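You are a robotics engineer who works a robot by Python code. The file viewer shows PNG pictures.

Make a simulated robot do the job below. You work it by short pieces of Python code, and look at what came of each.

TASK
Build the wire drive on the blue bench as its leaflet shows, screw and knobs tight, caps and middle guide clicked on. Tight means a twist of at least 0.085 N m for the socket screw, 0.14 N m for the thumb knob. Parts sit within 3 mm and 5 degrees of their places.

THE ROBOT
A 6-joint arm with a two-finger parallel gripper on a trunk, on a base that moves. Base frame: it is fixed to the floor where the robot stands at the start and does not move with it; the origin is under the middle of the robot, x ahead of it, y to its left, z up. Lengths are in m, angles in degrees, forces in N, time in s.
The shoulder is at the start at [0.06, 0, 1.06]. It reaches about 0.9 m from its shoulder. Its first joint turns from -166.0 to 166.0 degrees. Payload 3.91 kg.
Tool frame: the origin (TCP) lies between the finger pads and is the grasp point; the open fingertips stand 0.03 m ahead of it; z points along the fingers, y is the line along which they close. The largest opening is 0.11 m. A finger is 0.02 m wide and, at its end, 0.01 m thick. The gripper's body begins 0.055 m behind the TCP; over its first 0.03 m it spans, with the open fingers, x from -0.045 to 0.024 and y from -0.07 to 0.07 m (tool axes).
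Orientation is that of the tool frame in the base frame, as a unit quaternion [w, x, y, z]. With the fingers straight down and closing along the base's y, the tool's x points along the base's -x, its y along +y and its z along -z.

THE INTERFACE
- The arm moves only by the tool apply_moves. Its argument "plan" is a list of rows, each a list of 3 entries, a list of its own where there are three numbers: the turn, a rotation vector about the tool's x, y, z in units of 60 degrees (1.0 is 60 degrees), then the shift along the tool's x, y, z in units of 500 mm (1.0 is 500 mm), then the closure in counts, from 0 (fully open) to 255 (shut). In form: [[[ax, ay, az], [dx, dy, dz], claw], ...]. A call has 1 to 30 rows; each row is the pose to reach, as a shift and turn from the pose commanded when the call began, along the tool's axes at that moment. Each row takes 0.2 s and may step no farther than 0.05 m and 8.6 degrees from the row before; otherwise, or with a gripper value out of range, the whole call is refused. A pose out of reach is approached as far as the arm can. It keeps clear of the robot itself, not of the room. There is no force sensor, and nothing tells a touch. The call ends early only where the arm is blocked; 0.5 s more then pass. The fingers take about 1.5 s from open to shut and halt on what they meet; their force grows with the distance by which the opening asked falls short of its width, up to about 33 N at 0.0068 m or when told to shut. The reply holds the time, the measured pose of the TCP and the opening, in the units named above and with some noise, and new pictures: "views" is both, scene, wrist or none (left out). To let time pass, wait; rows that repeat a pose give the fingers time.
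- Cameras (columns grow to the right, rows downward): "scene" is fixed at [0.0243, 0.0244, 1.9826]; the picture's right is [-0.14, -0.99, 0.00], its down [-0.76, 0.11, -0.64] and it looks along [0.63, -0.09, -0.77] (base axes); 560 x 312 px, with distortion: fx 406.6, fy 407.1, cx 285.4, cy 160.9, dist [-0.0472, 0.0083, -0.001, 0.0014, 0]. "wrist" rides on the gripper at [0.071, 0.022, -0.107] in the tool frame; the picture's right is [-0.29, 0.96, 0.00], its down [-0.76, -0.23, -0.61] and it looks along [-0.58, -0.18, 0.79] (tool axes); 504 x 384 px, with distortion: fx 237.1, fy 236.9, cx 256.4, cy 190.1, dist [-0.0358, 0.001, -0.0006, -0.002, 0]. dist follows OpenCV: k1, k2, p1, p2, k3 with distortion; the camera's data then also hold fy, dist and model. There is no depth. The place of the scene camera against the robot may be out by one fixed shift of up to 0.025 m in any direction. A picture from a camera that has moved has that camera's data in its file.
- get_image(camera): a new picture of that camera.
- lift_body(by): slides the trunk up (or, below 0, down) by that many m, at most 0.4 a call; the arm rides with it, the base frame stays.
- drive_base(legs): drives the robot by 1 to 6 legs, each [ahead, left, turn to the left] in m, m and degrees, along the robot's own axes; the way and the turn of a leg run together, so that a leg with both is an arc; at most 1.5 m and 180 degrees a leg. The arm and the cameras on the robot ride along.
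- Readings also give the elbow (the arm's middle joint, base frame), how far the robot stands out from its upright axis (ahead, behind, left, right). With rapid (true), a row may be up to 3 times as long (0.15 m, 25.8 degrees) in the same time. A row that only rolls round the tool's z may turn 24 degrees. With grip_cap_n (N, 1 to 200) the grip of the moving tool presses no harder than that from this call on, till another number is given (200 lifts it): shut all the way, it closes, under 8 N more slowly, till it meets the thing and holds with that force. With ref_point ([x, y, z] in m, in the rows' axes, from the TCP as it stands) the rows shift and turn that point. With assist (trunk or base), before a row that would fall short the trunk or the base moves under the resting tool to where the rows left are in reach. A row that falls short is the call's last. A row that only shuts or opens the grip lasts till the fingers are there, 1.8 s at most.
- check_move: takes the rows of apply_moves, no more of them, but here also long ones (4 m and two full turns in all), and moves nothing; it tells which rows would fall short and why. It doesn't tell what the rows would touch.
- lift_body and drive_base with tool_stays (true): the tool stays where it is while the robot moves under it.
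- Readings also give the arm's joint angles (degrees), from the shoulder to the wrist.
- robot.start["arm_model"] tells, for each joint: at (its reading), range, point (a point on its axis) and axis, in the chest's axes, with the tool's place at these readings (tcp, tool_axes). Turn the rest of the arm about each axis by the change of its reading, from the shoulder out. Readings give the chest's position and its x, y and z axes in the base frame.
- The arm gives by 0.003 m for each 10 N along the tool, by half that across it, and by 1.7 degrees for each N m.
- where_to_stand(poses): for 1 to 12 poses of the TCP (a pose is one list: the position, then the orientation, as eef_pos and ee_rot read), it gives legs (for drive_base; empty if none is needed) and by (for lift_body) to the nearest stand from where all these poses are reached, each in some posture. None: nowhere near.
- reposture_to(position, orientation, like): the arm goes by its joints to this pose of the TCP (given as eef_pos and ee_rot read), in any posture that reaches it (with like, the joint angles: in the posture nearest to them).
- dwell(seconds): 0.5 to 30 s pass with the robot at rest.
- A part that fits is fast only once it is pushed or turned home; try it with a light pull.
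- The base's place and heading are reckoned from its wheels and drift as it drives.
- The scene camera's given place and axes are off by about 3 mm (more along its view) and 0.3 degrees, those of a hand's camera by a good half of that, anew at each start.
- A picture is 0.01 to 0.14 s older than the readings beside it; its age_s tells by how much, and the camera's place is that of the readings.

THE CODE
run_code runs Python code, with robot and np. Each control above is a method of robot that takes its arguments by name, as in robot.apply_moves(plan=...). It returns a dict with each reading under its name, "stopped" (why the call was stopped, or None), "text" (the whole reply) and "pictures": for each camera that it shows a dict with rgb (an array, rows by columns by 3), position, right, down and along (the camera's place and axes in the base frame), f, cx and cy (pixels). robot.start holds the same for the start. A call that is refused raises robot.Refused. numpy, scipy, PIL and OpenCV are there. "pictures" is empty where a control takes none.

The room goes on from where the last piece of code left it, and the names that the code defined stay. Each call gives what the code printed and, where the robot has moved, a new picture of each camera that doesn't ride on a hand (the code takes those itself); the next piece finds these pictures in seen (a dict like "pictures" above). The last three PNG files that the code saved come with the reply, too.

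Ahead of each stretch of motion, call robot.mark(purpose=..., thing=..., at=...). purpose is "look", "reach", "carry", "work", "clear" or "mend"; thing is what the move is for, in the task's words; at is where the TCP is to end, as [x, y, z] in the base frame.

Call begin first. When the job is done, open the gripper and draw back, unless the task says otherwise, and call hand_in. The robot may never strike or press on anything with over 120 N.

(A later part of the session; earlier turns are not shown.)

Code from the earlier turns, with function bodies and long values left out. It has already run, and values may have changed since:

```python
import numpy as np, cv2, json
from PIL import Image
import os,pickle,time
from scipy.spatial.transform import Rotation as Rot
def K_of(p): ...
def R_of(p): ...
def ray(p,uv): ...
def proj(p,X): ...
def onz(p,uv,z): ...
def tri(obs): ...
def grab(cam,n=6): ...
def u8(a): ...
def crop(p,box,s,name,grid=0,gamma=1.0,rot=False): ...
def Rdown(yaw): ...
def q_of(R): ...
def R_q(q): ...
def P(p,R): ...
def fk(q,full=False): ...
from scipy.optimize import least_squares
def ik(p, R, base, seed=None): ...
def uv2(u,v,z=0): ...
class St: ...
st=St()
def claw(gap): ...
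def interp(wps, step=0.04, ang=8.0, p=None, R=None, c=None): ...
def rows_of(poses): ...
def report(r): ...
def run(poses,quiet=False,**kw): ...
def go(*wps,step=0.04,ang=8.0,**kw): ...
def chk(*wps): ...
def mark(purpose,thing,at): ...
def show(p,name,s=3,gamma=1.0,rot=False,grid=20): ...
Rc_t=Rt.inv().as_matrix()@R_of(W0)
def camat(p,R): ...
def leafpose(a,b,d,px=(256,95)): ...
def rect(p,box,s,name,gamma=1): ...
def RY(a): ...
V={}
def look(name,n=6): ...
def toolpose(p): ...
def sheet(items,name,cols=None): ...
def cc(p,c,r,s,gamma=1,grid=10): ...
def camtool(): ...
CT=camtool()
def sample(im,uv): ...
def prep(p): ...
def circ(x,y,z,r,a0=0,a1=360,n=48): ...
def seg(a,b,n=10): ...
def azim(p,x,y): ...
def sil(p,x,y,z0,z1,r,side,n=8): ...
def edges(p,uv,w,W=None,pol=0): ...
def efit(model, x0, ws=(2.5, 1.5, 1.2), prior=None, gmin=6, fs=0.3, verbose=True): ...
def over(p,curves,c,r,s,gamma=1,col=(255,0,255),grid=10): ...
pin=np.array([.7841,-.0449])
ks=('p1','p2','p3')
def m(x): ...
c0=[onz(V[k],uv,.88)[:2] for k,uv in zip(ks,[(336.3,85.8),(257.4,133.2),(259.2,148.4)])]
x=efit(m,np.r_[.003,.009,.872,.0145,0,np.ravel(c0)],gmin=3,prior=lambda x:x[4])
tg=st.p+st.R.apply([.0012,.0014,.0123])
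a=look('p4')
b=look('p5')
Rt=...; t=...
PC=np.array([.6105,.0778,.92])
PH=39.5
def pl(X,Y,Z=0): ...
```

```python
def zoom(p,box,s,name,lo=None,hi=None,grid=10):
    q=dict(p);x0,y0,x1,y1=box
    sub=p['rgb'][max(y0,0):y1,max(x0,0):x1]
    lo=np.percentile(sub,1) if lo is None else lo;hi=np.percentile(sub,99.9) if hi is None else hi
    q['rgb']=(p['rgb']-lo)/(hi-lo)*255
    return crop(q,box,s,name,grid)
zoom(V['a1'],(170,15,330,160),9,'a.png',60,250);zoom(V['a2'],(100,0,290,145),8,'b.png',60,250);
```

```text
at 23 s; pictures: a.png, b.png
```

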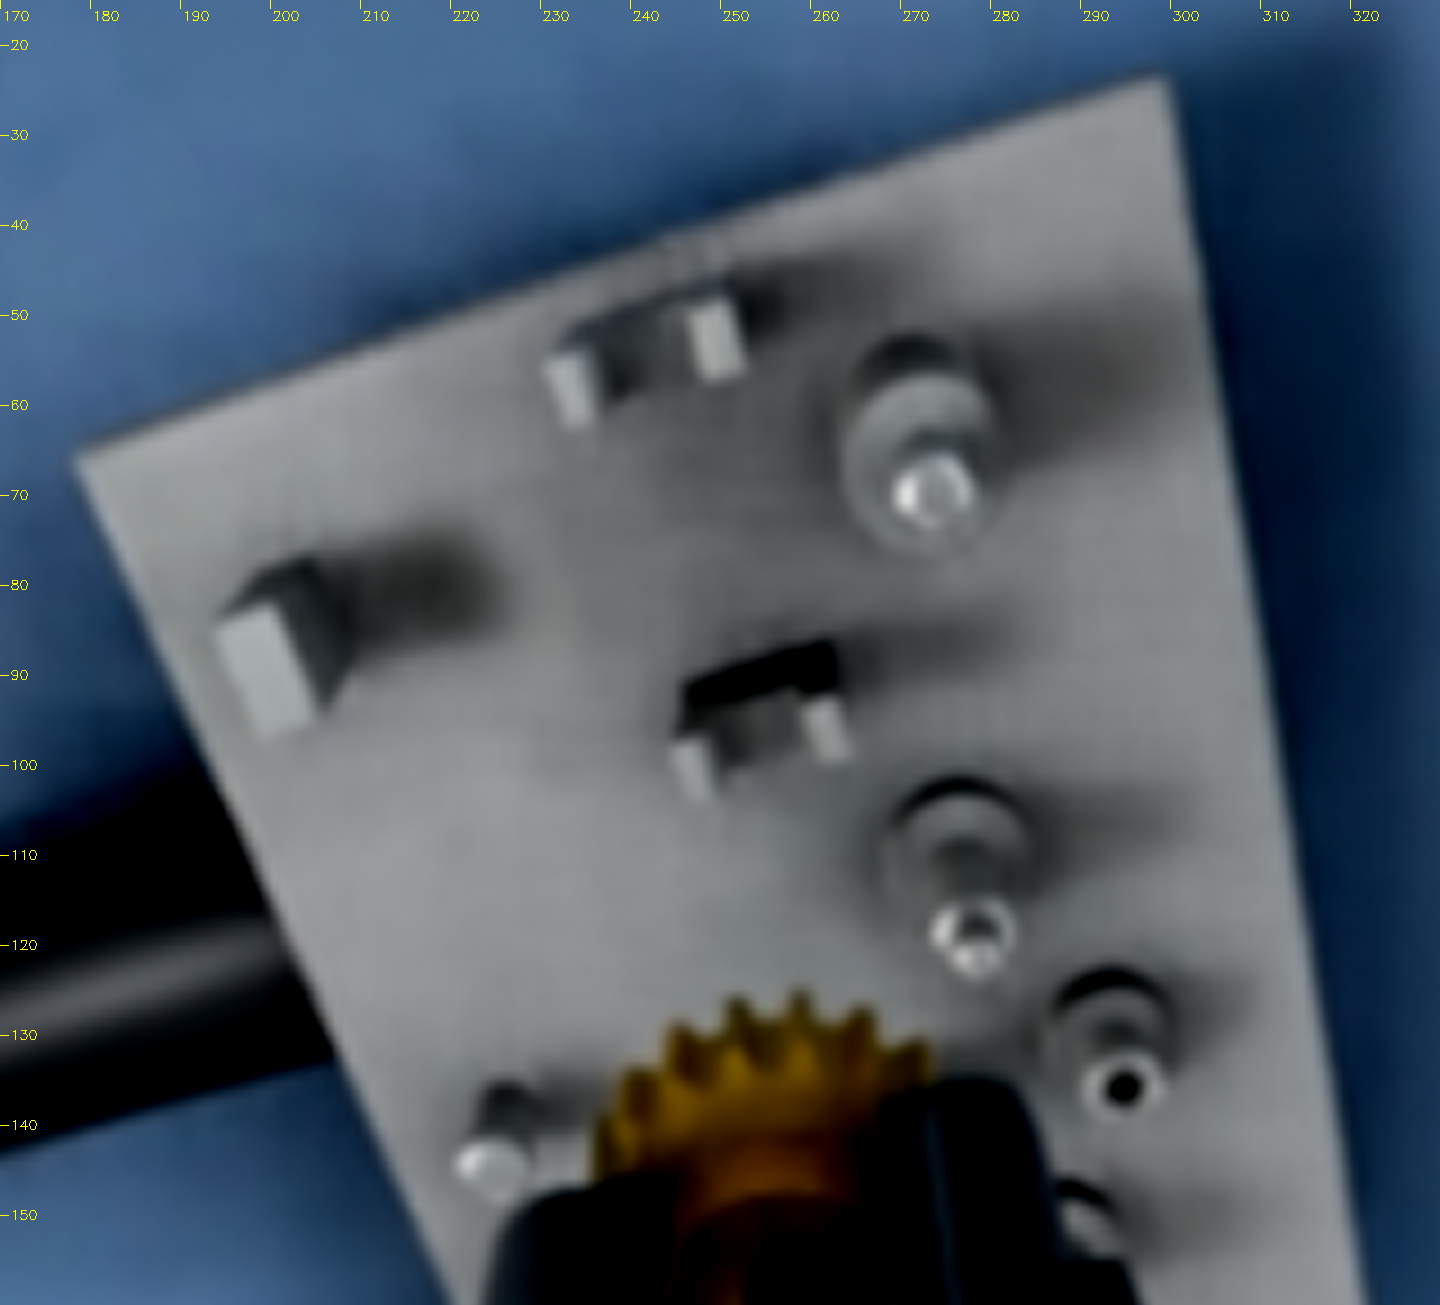

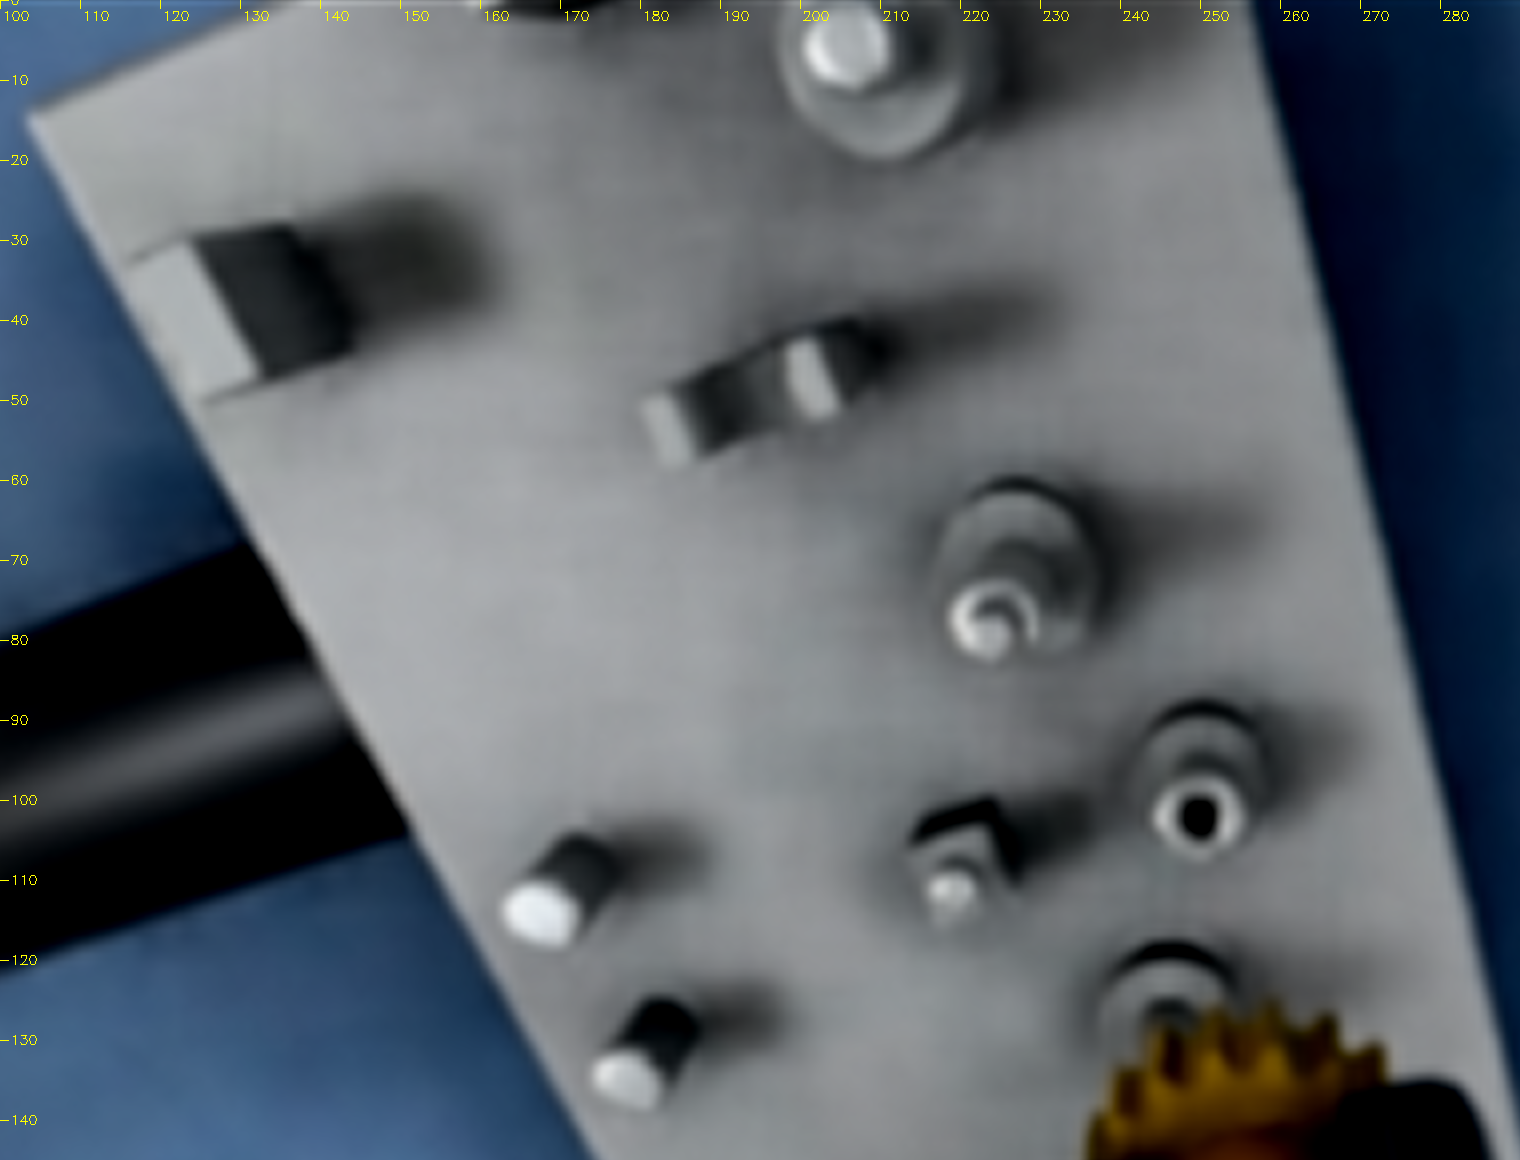

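```python
def corr(p,d,mnt=None):
    # camera with a world-frame correction d=(dx,dy,dz [m], rx,ry,rz [rad]) and a mount correction in tool frame
    q=dict(p);M=R_of(p);pos=np.array(p['position'])
    if mnt is not None:
        Rt=M@Rc_t.T;pos=pos+Rt@mnt[:3];M=Rt@Rot.from_rotvec(mnt[3:]).as_matrix()@Rc_t
    M=Rot.from_rotvec(d[3:]).as_matrix()@M
    q['position']=pos+d[:3];q['right'],q['down'],q['along']=M.T;return q
def PW(pp,X):
    a=pp[3];M=np.array([[np.sin(a),np.cos(a),0],[-np.cos(a),np.sin(a),0],[0,0,1]])
    return np.array(X,float)*1e-3@M.T+pp[:3]
def WP(pp,X):
    a=pp[3];M=np.array([[np.sin(a),np.cos(a),0],[-np.cos(a),np.sin(a),0],[0,0,1]])
    return (np.array(X,float)-pp[:3])@M*1e3
for k in('a1','a2'): prep(V[k])
O={'a1':dict(cRB=(178.2,65.8),cRF=(299.7,23.3),cLF=(325.5,188.5),shaft=(294.9,135.7),axR=(278.2,121.2),postR=(273.7,69.8),pivR=(224.8,144.8),c1b=(247.0,100.3),c1f=(261.6,96.1),c2b=(233.4,58),c2f=(249.6,52.3),stop=(199.6,89.3)),
   'a2':dict(cRB=(103.3,14.3),cLB=(202.5,194.5),shaft=(249.9,101.9),axR=(223.2,79),postR=(205.7,5.8),pivR=(167.6,114.2),c1b=(183.5,53.6),c1f=(201.5,47),stop=(124,40))}
for k in O['a2']:
    if k in O['a1']: print(k,tri([(V[v],O[v][k]) for v in O]))
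for z in(.915,.92):
    C=[onz(V[v],O[v][k],z) for v,k in(('a1','cRB'),('a1','cRF'),('a1','cLF'),('a2','cLB'),('a2','cRB'))];print(np.array(C),[np.linalg.norm(C[i]-C[i+1]) for i in range(4)])
```

```text
cRB (array([0.7381, 0.0379, 0.9024]), [array([ 0.4, -0.8]), array([-0.4,  1. ])])
shaft (array([0.5888, 0.0563, 0.9221]), [array([ 0.4, -0.6]), array([-0.5,  0.7])])
axR (array([0.6192, 0.0416, 0.9401]), [array([ 0.6, -0.8]), array([-0.7,  1. ])])
postR (array([ 0.6458, -0.0038,  0.948 ]), [array([ 0.6, -0.7]), array([-0.6,  1. ])])
pivR (array([0.6632, 0.1003, 0.921 ]), [array([ 0.3, -0.6]), array([-0.3,  0.7])])
c1b (array([0.6576, 0.0366, 0.9308]), [array([ 0.4, -0.6]), array([-0.4,  0.7])])
c1f (array([0.6447, 0.0265, 0.93  ]), [array([ 0.7, -0.9]), array([-0.7,  1.2])])
stop (array([0.7072, 0.045 , 0.9295]), [array([ 0.3, -0.5]), array([-0.3,  0.6])])
[[ 0.7357  0.0354  0.915 ]
 [ 0.6357 -0.0452  0.915 ]
 [ 0.5073  0.1158  0.915 ]
 [ 0.6027  0.1945  0.915 ]
 [ 0.7315  0.0345  0.915 ]] [np.float64(0.12840572621663762), np.float64(0.20593054324614773), np.float64(0.12368400350912555), np.float64(0.2054340695763288)]
[[ 0.7346  0.0341  0.92  ]
 [ 0.6364 -0.045   0.92  ]
 [ 0.5104  0.113   0.92  ]
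 [ 0.6028  0.1903  0.92  ]
 [ 0.7291  0.0335  0.92  ]] [np.float64(0.12605224882996907), np.float64(0.20215615645644563), np.float64(0.12050277112540062), np.float64(0.20128723732811873)]
at 23 s; pictures: none, as the robot has not moved
```

```python
# pinion in the (nominal-camera) tool frame
def pfit(p,z,uv0):
    q=dict(CT);q['rgb']=p['rgb'];q['pre']=prep(p)
    c=onz(q,uv0,z)
    m=lambda x:[(q,circ(x[0],x[1],z,x[2]))]
    return efit(m,[c[0],c[1],.003],gmin=2,verbose=False)
for k in('p4','p5','a1','a2'): print(k,pfit(V[k],.0255,(257.7,159.6))*1e3)
g=np.array([-.0015,.0008,0])
t,Rt=toolpose(V['a2']);err=t-st.p;print(err)
tg=np.array([.5888,.0563,.992])-st.R.apply(g)-err*[1,1,0]*.5
go(dict(p=tg))
p=look('a3');zoom(p,(80,0,330,200),6,'a.png',20,250);
```

```text
p4 [-2.8674  0.4457  3.1327]
p5 [-2.7378  0.8339  3.275 ]
a1 [-2.6281  0.4919  3.1731]
a2 [-2.5905  0.4864  3.1727]
[-0.0004 -0.0003  0.0004]
t 23.9 pos [0.5902 0.0549 0.993 ] err mm [-0.4 -0.9  1. ] rot err [-0.05 -0.1   0.07] gap 0.0171 q [-43.5, 22.5, 0.0, 101.0, -0.1, 56.4, -46.1]
at 24 s; pictures: scene, a.png
```

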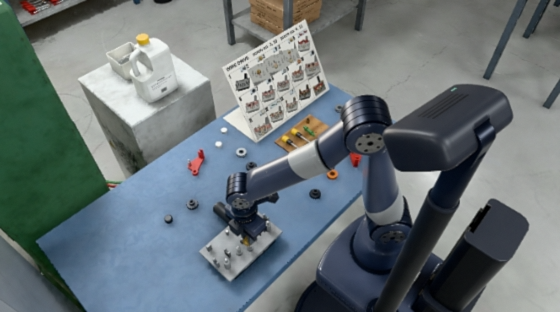

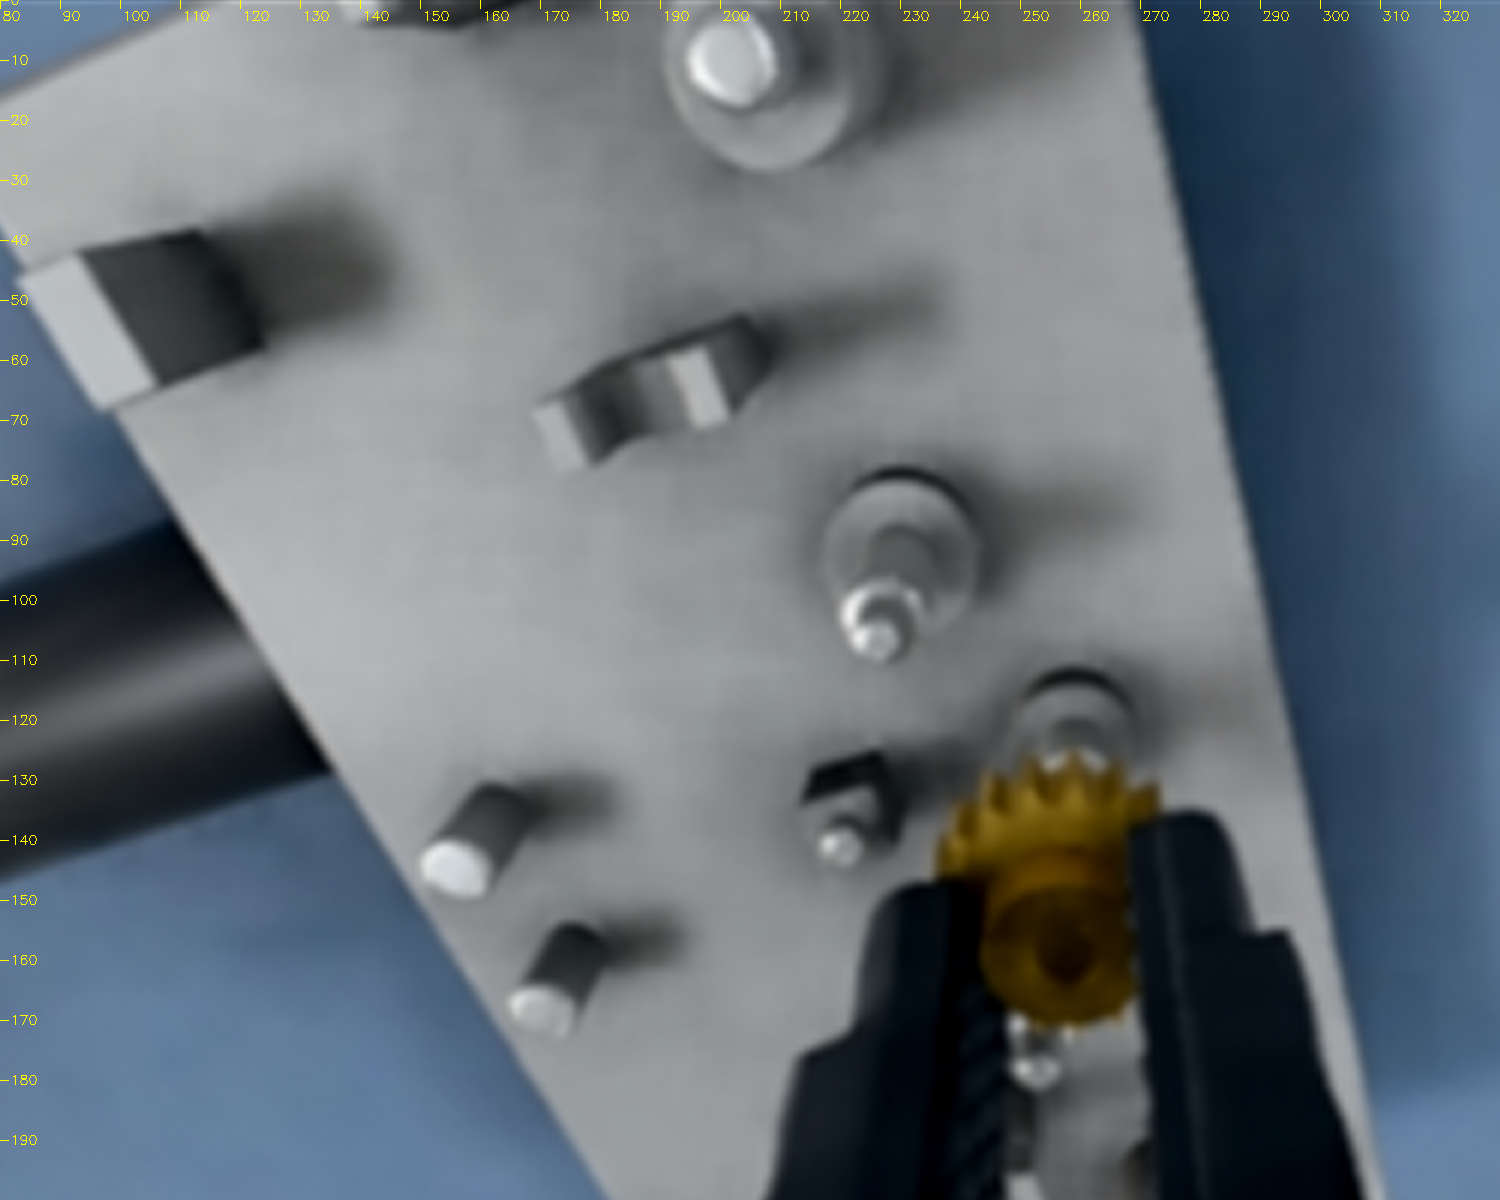

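```python
O['a3']=dict(axR=(226.4,106.5),postR=(201.8,10.2),pivR=(155.8,144.8),pivL=(170.3,168.3),c1b=(174,72.5),c1f=(196.3,64.5),stop=(94.5,55),mid=(220.2,141),axL=(252.7,178))
O['a2'].update(pivL=(178.5,135),mid=(218.9,111))
names=['shaft','axR','postR','pivR','c1b','c1f','stop','mid']
def unp(x):
    pp=x[:4];L,Wd=x[4:6];lm={n:x[6+3*i:9+3*i] for i,n in enumerate(names)}
    lm.update(cRB=[L,Wd,0],cRF=[L,-Wd,0],cLF=[-L,-Wd,0],cLB=[-L,Wd,0],pivL=lm['pivR']*[-1,1,1],axL=lm['axR']*[-1,1,1])
    return pp,lm,x[6+3*len(names):].reshape(-1,6)
def f(x):
    pp,lm,ds=unp(x);r=[]
    for v,d in zip(O,ds):
        c=corr(V[v],d)
        for k,uv in O[v].items():
            if k in lm: r+=list((proj(c,PW(pp,lm[k]))-uv)/.3)
        r+=list(d[:3]/.0008)+list(d[3:]/.004)
    r+=[lm['shaft'][0]/.1,lm['mid'][0]/.1]
    return np.array(r)
pp0=np.array([.613,.081,.9024,np.radians(39.5)])
x0=np.r_[pp0,110,68,0,-37,20,30,-24,37,82,-30,45,12,47,19,59,3,28,59,-13,28,82,58,27,0,-5,18,np.zeros(18)]
s=least_squares(f,x0,x_scale='jac');pp,lm,ds=unp(s.x);print(pp,np.degrees(pp[3]),s.x[4:6],np.sqrt(np.mean(s.fun**2)))
for k in names: print(k,lm[k])
print(ds*1e3)
for v,d in zip(O,ds):
    c=corr(V[v],d)
    if v=='a1':
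        for k in('c2b','c2f'): print(k,WP(pp,onz(c,O[v][k],pp[2]+lm['c1b'][2]*1e-3)))
```

```text
[0.6185 0.0777 0.9081 0.6775] 38.81817471190586 [105.6628  65.6623] 0.4565677447349403
shaft [  0.0021 -36.9607  19.8681]
axR [ 29.5372 -22.8414  36.7246]
postR [ 80.6904 -30.2073  43.9127]
pivR [11.8049 47.1312 17.7388]
c1b [56.9436  3.5968 26.8725]
c1f [ 57.0109 -12.5563  27.5135]
stop [81.1029 46.7352 26.1489]
mid [-0.0042 -4.3365 18.2518]
[[-0.3165 -0.262   0.0173 -1.1072  2.7341  1.7845]
 [ 0.218   0.5284  0.1975  0.5344 -1.5119 -0.6192]
 [ 0.0985 -0.2664 -0.2148  0.1111 -0.7101 -0.4721]]
c2b [98.3251  3.5835 26.8725]
c2f [ 98.5002 -12.5928  26.8725]
at 24 s; pictures: none, as the robot has not moved
```

```python
M=dict(L=105.6,W=65.6,sY=-37,sZ=19.9,sR=4.5,sH=2.3,sCR=7.5,sCZ=5,aX=29.5,aY=-22.8,aZ=36.7,aR=2.7,aSZ=29,aSR=4.7,aCR=9,aCZ=5,
 rX=80.7,rY=-30.2,rZ=43.9,rR=3.8,rSZ=32,rSR=9,pX=11.8,pY=47.1,pZ=17.7,pR=4,mY=-4.4,mZ=18.2,mR=2.7,mS=5,mSZ=12,
 c1=57,c2=98.4,cY=-4.5,cZ=27.2,cT=3.5,cI=6,cO=10,tX=81,tY=46.7,tZ=26.1,tA=7,tB=4)
EXTRA=[]  # placed parts as occluders
def prims(M):
    P=[('c',0,M['sY'],M['sCR'],0,M['sCZ']),('c',0,M['sY'],M['sR'],0,M['sZ']),('c',0,M['mY'],M['mR'],0,M['mZ']),('b',0,M['mY'],M['mS'],M['mS'],0,M['mSZ'])]
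    for s in(1,-1):
        P+=[('c',s*M['aX'],M['aY'],M['aCR'],0,M['aCZ']),('c',s*M['aX'],M['aY'],M['aSR'],0,M['aSZ']),('c',s*M['aX'],M['aY'],M['aR'],0,M['aZ']),
            ('c',s*M['rX'],M['rY'],M['rSR'],0,M['rSZ']),('c',s*M['rX'],M['rY'],M['rR'],0,M['rZ']),('c',s*M['pX'],M['pY'],M['pR'],0,M['pZ']),
            ('b',s*M['c1'],M['cY'],M['cT'],M['cO'],0,M['cZ']),('b',s*M['c2'],M['cY'],M['cT'],M['cO'],0,M['cZ']),('b',s*M['tX'],M['tY'],M['tA'],M['tB'],0,M['tZ'])]
    return P
def visible(C,X,P,own=None,grow=1.0):
    # C camera, X points (plate mm); occluders grown by `grow` mm unless the point lies on them
    vis=np.ones(len(X),bool);D=C-X
    for q in P:
        z0,z1=q[-2:];t0=np.clip((z0-X[:,2])/D[:,2],0,1);t1=np.clip((z1-X[:,2])/D[:,2],0,1);act=(z1-X[:,2])>.8
        T=t0[:,None]+(t1-t0)[:,None]*np.linspace(0,1,14);px=X[:,0,None]+D[:,0,None]*T-q[1];py=X[:,1,None]+D[:,1,None]*T-q[2]
        if q[0]=='c': hit=(np.hypot(px,py)<q[3]+grow).any(1)
        else: hit=((abs(px)<q[3]+grow)&(abs(py)<q[4]+grow)).any(1)
        vis&=~(hit&act)
    return vis
def handmask(gap,held=(),grow=2):
    m=np.zeros((384,504),np.uint8)
    def hull(X): cv2.fillConvexPoly(m,cv2.convexHull(np.round(proj(CT,np.array(X)+[-.0018,.0008,0])).astype(np.int32)),1)
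    for s in(1,-1):
        hull([[x,s*(gap/2+y),z] for x in(-.01,.01) for y in(0,.0105) for z in(.03,-.03)])
        hull([[x,s*(gap/2+y),z] for x in(-.01,.01) for y,z in((0,.012),(.0155,.012),(.02,-.04),(0,-.04))])
    cv2.fillPoly(m,[np.array([(20,384),(64,304),(96,252),(418,181),(447,178),(470,232),(504,285),(504,384)])],1)
    for X in held: cv2.fillConvexPoly(m,cv2.convexHull(np.round(proj(CT,X)).astype(np.int32)),1)
    return cv2.dilate(m,np.ones((2*grow+1,2*grow+1),np.uint8))
def cyl(x,y,r,z0,z1): return np.r_[circ(x,y,z0,r,n=24),circ(x,y,z1,r,n=24)]
RED=(1,0,0);LUM=(.4,.4,.2)
def rectE(x,y,a,b,z,n=5,sh=.8,wt=1):
    c=np.array([[x+a,y-b,z],[x+a,y+b,z],[x-a,y+b,z],[x-a,y-b,z]]);o=[]
    for i in range(4):
        p,q=c[i],c[(i+1)%4];d=(q-p)/np.linalg.norm(q-p);o.append((seg(p+d*sh,q-d*sh,n),dict(W=RED,pol=-1,wt=wt)))
    return o
SKIP=set()
def plate_curves(M,C):
    o={}
    for i,e in enumerate(rectE(0,0,M['L'],M['W'],0,60,2)): o['edge%d'%i]=e
    B=dict(W=LUM,pol=-1)
    def arc(x,y,z,r,h=70):
        az=np.degrees(np.arctan2(C[1]-y,C[0]-x));return (circ(x,y,z,r,az-h,az+h,14),B)
    def ci(x,y,z,r,wt=.6): return (circ(x,y,z,r,0,345,24),dict(W=LUM,pol=-1,wt=wt))
    o['shaft']=ci(0,M['sY'],M['sZ'],M['sR']);o['shafthole']=(circ(0,M['sY'],M['sZ'],M['sH'],0,345,24),dict(W=LUM,pol=1));o['shaftcol']=arc(0,M['sY'],M['sCZ'],M['sCR'])
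    o['mid']=ci(0,M['mY'],M['mZ'],M['mR'])
    for s,n in((1,'R'),(-1,'L')):
        o['ax'+n]=ci(s*M['aX'],M['aY'],M['aZ'],M['aR'],.4);o['axsh'+n]=arc(s*M['aX'],M['aY'],M['aSZ'],M['aSR'],90);o['axcol'+n]=arc(s*M['aX'],M['aY'],M['aCZ'],M['aCR'])
        o['post'+n]=ci(s*M['rX'],M['rY'],M['rZ'],M['rR']);o['postsh'+n]=(circ(s*M['rX'],M['rY'],M['rSZ'],M['rSR'],0,350,36),dict(W=LUM,pol=-1,wt=.7));o['piv'+n]=ci(s*M['pX'],M['pY'],M['pZ'],M['pR'])
        for i,e in enumerate(rectE(s*M['tX'],M['tY'],M['tA'],M['tB'],M['tZ'],7)): o['stop%s%d'%(n,i)]=e
        for c in('c1','c2'):
            for t in(1,-1):
                for i,e in enumerate(rectE(s*M[c],M['cY']+t*(M['cI']+M['cO'])/2,M['cT'],(M['cO']-M['cI'])/2,M['cZ'],4)): o['%s%s%d%d'%(c,n,t,i)]=e
    return o
def viewcurves(c,pp,M,mask,extra,skip=()):
    C=WP(pp,c['position']);P=prims(M)+list(extra);out={}
    for k,(X,o) in plate_curves(M,C).items():
        if any(k.startswith(s) for s in skip): continue
        Xw=PW(pp,X);Yc=(Xw-c['position'])@R_of(c)
        ok=(Yc[:,2]>.02)&(np.abs(Yc[:,0]/Yc[:,2])<1.3)&(np.abs(Yc[:,1]/Yc[:,2])<1.0)
        uv=proj(c,Xw);ok&=(uv[:,0]>3)&(uv[:,0]<500)&(uv[:,1]>3)&(uv[:,1]<380)
        ii=np.clip(np.round(np.nan_to_num(uv)).astype(int),0,[503,383]);ok&=mask[ii[:,1],ii[:,0]]==0
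        ok&=visible(C,X,P)
        if ok.sum()>=2: out[k]=ok
    return out
def ba(views,pp,M,ds,freeM=(),freepp=False,mnt=None,freemnt=False,ws=(2,1.3,1),sp=.0008,sr=.003,verbose=True,pixs=.45):
    mnt=np.zeros(6) if mnt is None else mnt
    M0=dict(M);nM=len(freeM)
    def unp(x):
        Mx=dict(M0);Mx.update(zip(freeM,x[:nM]));i=nM
        ppx=pp
        if freepp: ppx=x[i:i+4];i+=4
        mx=mnt
        if freemnt: mx=x[i:i+6];i+=6
        return Mx,ppx,mx,x[i:].reshape(-1,6)
    x=np.r_[[M[k] for k in freeM],pp if freepp else [],mnt if freemnt else [],np.ravel([ds.get(v,np.zeros(6)) for v in views])]
    sc=np.r_[np.ones(nM),[.001,.001,.001,.005] if freepp else [],[.001]*3+[.003]*3 if freemnt else [],([.001]*3+[.003]*3)*len(views)]
    for w in ws:
        Mx,ppx,mx,D=unp(x);EE=[]
        for v,d in zip(views,D):
            p=V[v];prep(p);c=corr(p,d,mx);C=WP(ppx,c['position']);vis=viewcurves(c,ppx,Mx,p['mask'],p.get('extra',()),p.get('skip',()));cur=plate_curves(Mx,C);es=[];ns=[];wts=[];sel={}
            for k,ok in vis.items():
                X,o=cur[k];Xw=PW(ppx,X);Yc=(Xw-c['position'])@R_of(c);uv=proj(c,Xw);uv=np.clip(np.nan_to_num(uv),-2000,2000)
                e,n,g=edges(c,uv,w,o['W'],-o['pol']);wt=np.where((g>5)&ok,np.minimum(g/25,1),0)*o.get('wt',1);u=wt>0
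                if u.any(): sel[k]=u;es.append(e[u]);ns.append(n[u]);wts.append(wt[u])
            EE.append((C,sel,np.concatenate(es),np.concatenate(ns),np.concatenate(wts)))
        cache={}
        def vres(i,Mx,ppx,mx,d):
            C,sel,e,n,wt=EE[i];key=(i,tuple(Mx[k] for k in freeM))
            if key not in cache:
                cur=plate_curves(Mx,C);cache[key]=np.concatenate([cur[k][0][u] for k,u in sel.items()])
            r=((proj(corr(V[views[i]],d,mx),PW(ppx,cache[key]))-e)*n).sum(1)*wt/pixs
            return np.r_[r/np.sqrt(np.sqrt(1+(r/.7)**2)),d[:3]/sp,d[3:]/sr]
        ng=len(x)-6*len(views)
        for it in range(3):
            Mx,ppx,mx,D=unp(x);rs=[vres(i,Mx,ppx,mx,D[i]) for i in range(len(views))];Hs=np.zeros((len(x),len(x)));gs=np.zeros(len(x))
            for i in range(len(views)):
                idx=list(range(ng))+list(range(ng+6*i,ng+6*i+6));J=[]
                for j in idx:
                    y=x.copy();y[j]+=sc[j]*.01;a,b,c_,Dy=unp(y);J.append((vres(i,a,b,c_,Dy[i])-rs[i])/.01)
                J=np.array(J);Hs[np.ix_(idx,idx)]+=J@J.T;gs[idx]+=J@rs[i]
            for j,k in enumerate(freeM): Hs[j,j]+=1/4;gs[j]+=(x[j]-M0[k])/4
            if freemnt:
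                o=nM+(4 if freepp else 0)
                for j in range(6): sg=(1.8 if j<3 else 1.1);Hs[o+j,o+j]+=1/sg**2;gs[o+j]+=x[o+j]/sc[o+j]/sg**2
            x=x-np.linalg.solve(Hs+1e-6*np.eye(len(x)),gs)*sc
    Mx,ppx,mx,D=unp(x);cov=np.linalg.inv(Hs+1e-6*np.eye(len(x)));ba.sd=np.sqrt(np.diag(cov))*sc;ba.cov=cov*np.outer(sc,sc);ba.EE=EE
    if verbose:
        for v,d,r in zip(views,D,rs): print(v,'d mm',np.round(d[:3]*1e3,2),'deg',np.round(np.degrees(d[3:]),2),'n',len(r),'rms',round(float(np.sqrt(np.mean(r[:-6]**2))*pixs),2))
    return Mx,np.array(ppx),mx,dict(zip(views,D))
def showfit(v,pp,M,d,mnt,box,s,name,more=(),lo=20,hi=250):
    p=V[v];c=corr(p,d,mnt);C=WP(pp,c['position']);vis=viewcurves(c,pp,M,p['mask'],p.get('extra',()),p.get('skip',()));cur=plate_curves(M,C)
    c['rgb']=(p['rgb']-lo)/(hi-lo)*255
    o=over(c,[PW(pp,cur[k][0][ok]) for k,ok in vis.items()]+list(more),((box[0]+box[2])/2,(box[1]+box[3])/2),((box[2]-box[0])/2,(box[3]-box[1])/2),s)
    if name: Image.fromarray(o).save(name)
    return o
for v in O: V[v]['mask']=handmask(.018,[cyl(-.0026,.0005,.0155,.033,.044)])
DS=dict(zip(O,ds))
showfit('a2',pp,M,DS['a2'],None,(100,0,300,200),7,'a.png');
t0=time.time()
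M1,pp1,mx,DS1=ba(list(O),pp,M,DS,freeM=list(M),freepp=True);print(time.time()-t0)
print({k:(round(float(v),1),round(float(s),1)) for (k,v),s in zip(M1.items(),ba.sd)},pp1,np.degrees(pp1[3]))
showfit('a3',pp1,M1,DS1['a3'],None,(70,0,320,200),6,'b.png');
```

```text
a1 d mm [0.45 0.32 0.21] deg [ 0.03 -0.05  0.09] n 444 rms 0.18
a2 d mm [1.22 1.15 0.32] deg [ 0.13 -0.11  0.01] n 432 rms 0.13
a3 d mm [ 0.74  1.07 -0.22] deg [-0.1  -0.12 -0.13] n 354 rms 0.15
9.212251901626587
{'L': (107.2, 0.7), 'W': (67.1, 0.4), 'sY': (-37.7, 0.3), 'sZ': (20.7, 0.5), 'sR': (5.3, 0.2), 'sH': (2.2, 0.1), 'sCR': (8.3, 0.3), 'sCZ': (6.4, 1.1), 'aX': (30.0, 0.2), 'aY': (-23.8, 0.2), 'aZ': (38.9, 0.6), 'aR': (2.4, 0.1), 'aSZ': (30.6, 0.9), 'aSR': (4.6, 0.2), 'aCR': (9.6, 0.2), 'aCZ': (7.3, 0.9), 'rX': (82.1, 0.5), 'rY': (-31.3, 0.2), 'rZ': (45.3, 0.7), 'rR': (3.5, 0.1), 'rSZ': (32.3, 0.8), 'rSR': (8.9, 0.1), 'pX': (12.0, 0.1), 'pY': (47.6, 0.4), 'pZ': (18.2, 0.5), 'pR': (4.3, 0.1), 'mY': (-4.8, 0.2), 'mZ': (19.2, 0.6), 'mR': (2.6, 0.1), 'mS': (5.0, 2.0), 'mSZ': (12.0, 2.0), 'c1': (57.8, 0.4), 'c2': (99.4, 0.6), 'cY': (-5.0, 0.1), 'cZ': (28.9, 0.5), 'cT': (3.5, 0.1), 'cI': (6.2, 0.1), 'cO': (10.2, 0.1), 'tX': (82.2, 0.5), 'tY': (46.9, 0.4), 'tZ': (27.7, 0.5), 'tA': (6.5, 0.1), 'tB': (4.0, 0.1)} [0.6197 0.0804 0.9042 0.6782] 38.85525297692364
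at 24 s; pictures: a.png, b.png
```

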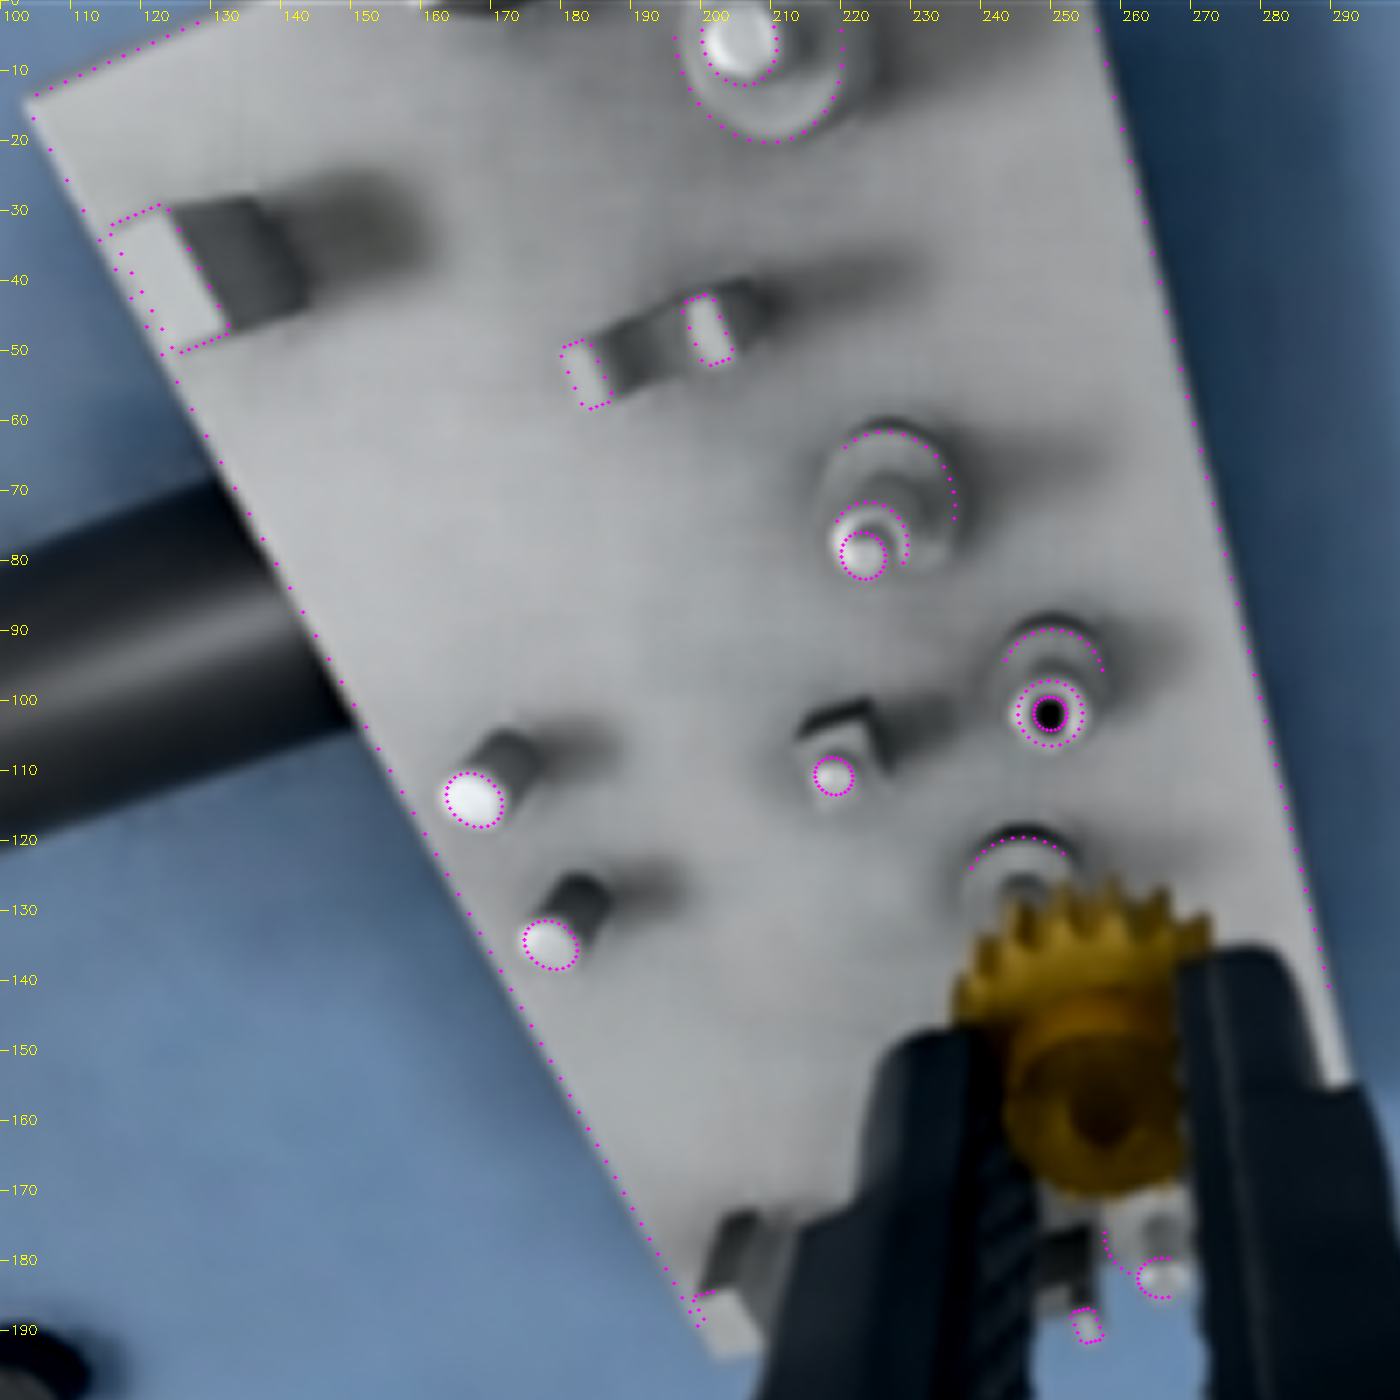

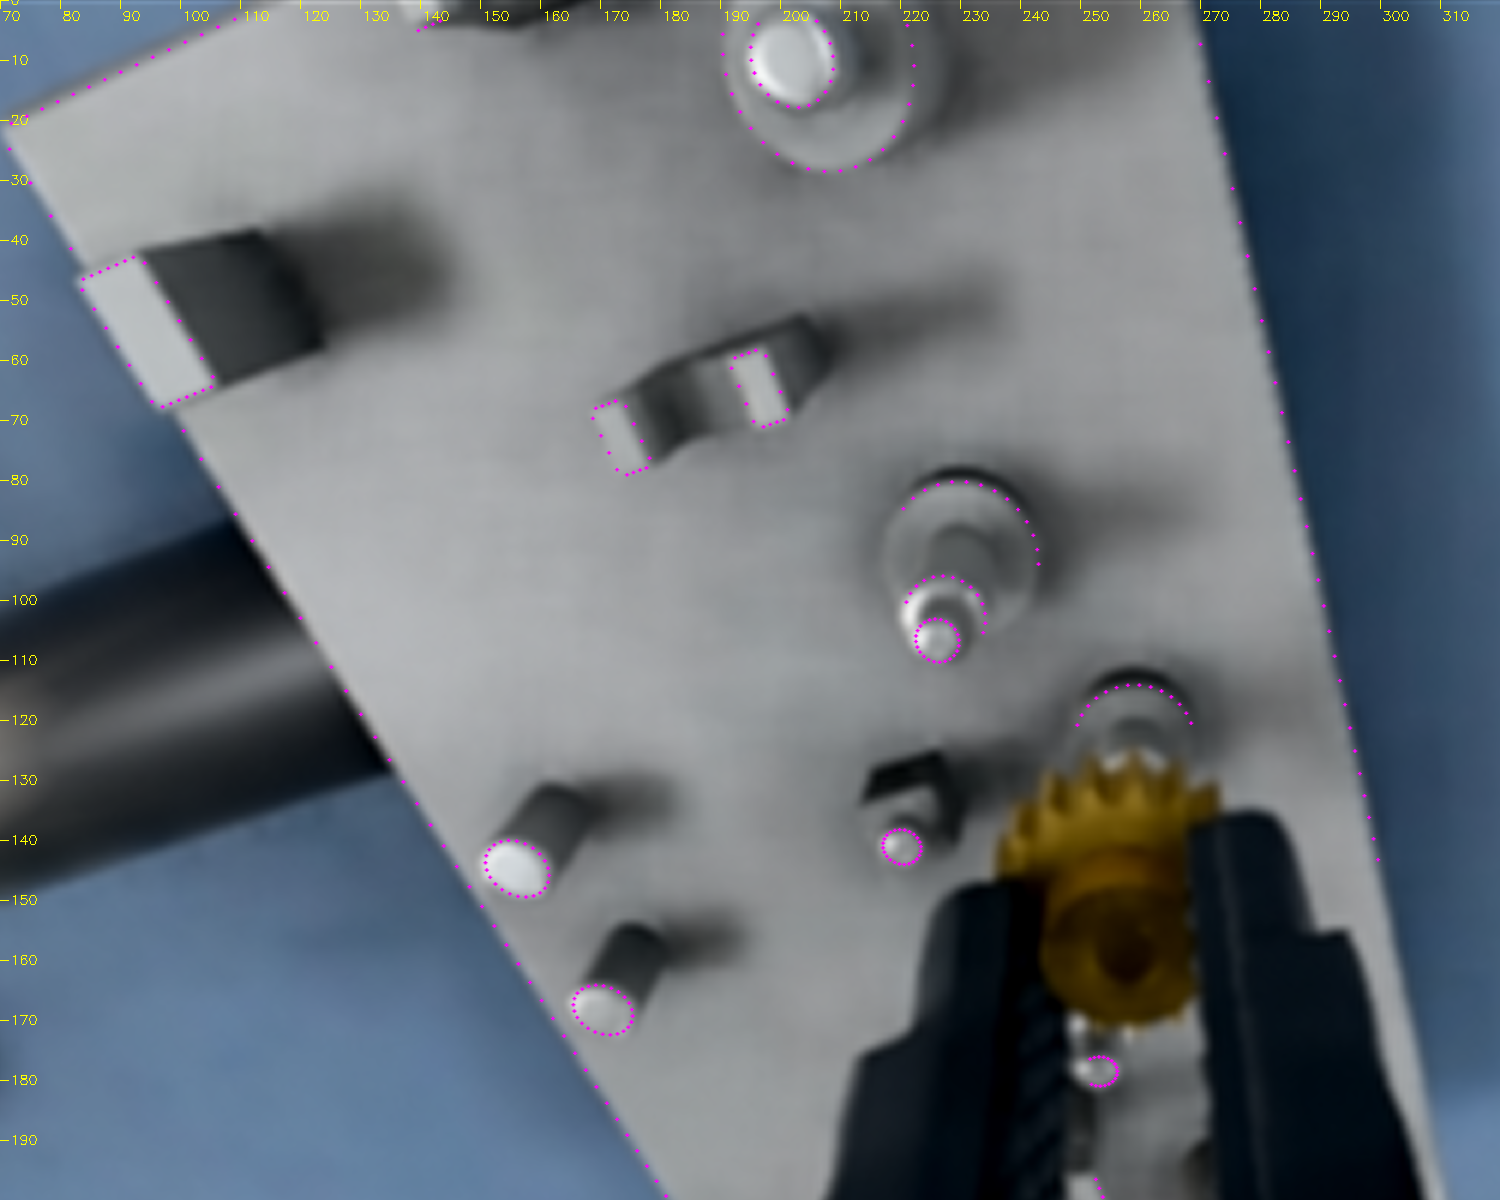

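```python
def ba(views,pp,M,ds,freeM=(),freepp=False,mnt=None,freemnt=False,ws=(2,1.3,1),sp=.0006,sr=.002,verbose=True,pixs=.45,Mref=None):
    mnt=np.zeros(6) if mnt is None else mnt
    M0=dict(M);nM=len(freeM);Mref=Mref or M0
    def unp(x):
        Mx=dict(M0);Mx.update(zip(freeM,x[:nM]));i=nM
        ppx=pp
        if freepp: ppx=x[i:i+4];i+=4
        mx=mnt
        if freemnt: mx=x[i:i+6];i+=6
        return Mx,ppx,mx,x[i:].reshape(-1,6)
    x=np.r_[[M[k] for k in freeM],pp if freepp else [],mnt if freemnt else [],np.ravel([ds.get(v,np.zeros(6)) for v in views])]
    sc=np.r_[np.ones(nM),[.001,.001,.001,.005] if freepp else [],[.001]*3+[.003]*3 if freemnt else [],([.001]*3+[.003]*3)*len(views)]
    for w in ws:
        Mx,ppx,mx,D=unp(x);EE=[]
        for v,d in zip(views,D):
            p=V[v];prep(p);c=corr(p,d,mx);C=WP(ppx,c['position']);vis=viewcurves(c,ppx,Mx,p['mask'],p.get('extra',()),p.get('skip',()));cur=plate_curves(Mx,C);es=[];ns=[];wts=[];sel={}
            for k,ok in vis.items():
                X,o=cur[k];Xw=PW(ppx,X);uv=proj(c,Xw);uv=np.clip(np.nan_to_num(uv),-2000,2000)
                e,n,g=edges(c,uv,w,o['W'],-o['pol']);wt=np.where((g>5)&ok,np.minimum(g/25,1),0)*o.get('wt',1);u=wt>0
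                if u.any(): sel[k]=u;es.append(e[u]);ns.append(n[u]);wts.append(wt[u])
            EE.append((C,sel,np.concatenate(es),np.concatenate(ns),np.concatenate(wts)))
        cache={}
        def vres(i,Mx,ppx,mx,d):
            C,sel,e,n,wt=EE[i];key=(i,tuple(Mx[k] for k in freeM))
            if key not in cache:
                cur=plate_curves(Mx,C);cache[key]=np.concatenate([cur[k][0][u] for k,u in sel.items()])
            r=((proj(corr(V[views[i]],d,mx),PW(ppx,cache[key]))-e)*n).sum(1)*wt/pixs
            return np.r_[r,d[:3]/sp,d[3:]/sr]
        ng=len(x)-6*len(views)
        Mx,ppx,mx,D=unp(x);r0=[vres(i,Mx,ppx,mx,D[i]) for i in range(len(views))];Js=[]
        for i in range(len(views)):
            idx=list(range(ng))+list(range(ng+6*i,ng+6*i+6));J=[]
            for j in idx:
                y=x.copy();y[j]+=sc[j]*1e-4;a,b,c_,Dy=unp(y);J.append((vres(i,a,b,c_,Dy[i])-r0[i])/1e-4)
            Js.append((idx,np.array(J)))
        for it in range(6):
            Mx,ppx,mx,D=unp(x);rs=[vres(i,Mx,ppx,mx,D[i]) for i in range(len(views))];Hs=np.zeros((len(x),len(x)));gs=np.zeros(len(x))
            for (idx,J),r in zip(Js,rs):
                wgt=1/(1+(r/(.7*w))**2);wgt[-6:]=1
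                Hs[np.ix_(idx,idx)]+=(J*wgt)@J.T;gs[idx]+=(J*wgt)@r
            for j,k in enumerate(freeM): Hs[j,j]+=1/16;gs[j]+=(x[j]-Mref[k])/16
            if freemnt:
                o=nM+(4 if freepp else 0)
                for j in range(6): sg=(1.8 if j<3 else 1.1);Hs[o+j,o+j]+=1/sg**2;gs[o+j]+=x[o+j]/sc[o+j]/sg**2
            x=x-np.linalg.solve(Hs+1e-6*np.eye(len(x)),gs)*sc
    Mx,ppx,mx,D=unp(x);cov=np.linalg.inv(Hs+1e-6*np.eye(len(x)));ba.sd=np.sqrt(np.diag(cov))*sc;ba.cov=cov*np.outer(sc,sc);ba.EE=EE
    if verbose:
        for v,d,r in zip(views,D,rs): print(v,'d mm',np.round(d[:3]*1e3,2),'deg',np.round(np.degrees(d[3:]),2),'n',len(r),'rms',round(float(np.sqrt(np.mean(r[:-6]**2))*pixs),2))
    return Mx,np.array(ppx),mx,dict(zip(views,D))
M,pp,mnt,DS=ba(list(O),pp1,M1,DS1,freeM=list(M),freepp=True,ws=(1.3,1));print(M['L'],pp,np.degrees(pp[3]))
shaft=PW(pp,[0,M['sY'],M['sZ']]);print(shaft)
HH=38.85
tg=np.r_[shaft[:2],.984]-RY(0).apply(g)*.5-np.array([0,-.0005,0])
print(tg-st.p)
go(dict(p=tg,R=RY(0)))
p=look('a4');p['mask']=V['a3']['mask'];show(p,'a.png')
```

```text
a1 d mm [-0.48 -0.32  0.11] deg [-0.08 -0.02  0.09] n 444 rms 0.22
a2 d mm [0.46 0.31 0.2 ] deg [ 0.05 -0.04  0.03] n 433 rms 0.15
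a3 d mm [ 0.03  0.01 -0.31] deg [-0.14 -0.03 -0.1 ] n 354 rms 0.18
107.06661645707685 [0.6187 0.0791 0.9038 0.6783] 38.86530513004981
[0.5894 0.0555 0.9251]
[-0.0015 -0.0006 -0.008 ]
t 26.7 pos [0.5898 0.0549 0.9836] err mm [ 0.7 -0.3 -0.4] rot err [-0.25  0.03  0.05] gap 0.0171 q [-43.6, 23.3, 0.0, 101.4, 0.0, 55.4, 44.3]
at 27 s; pictures: scene, a.png
```

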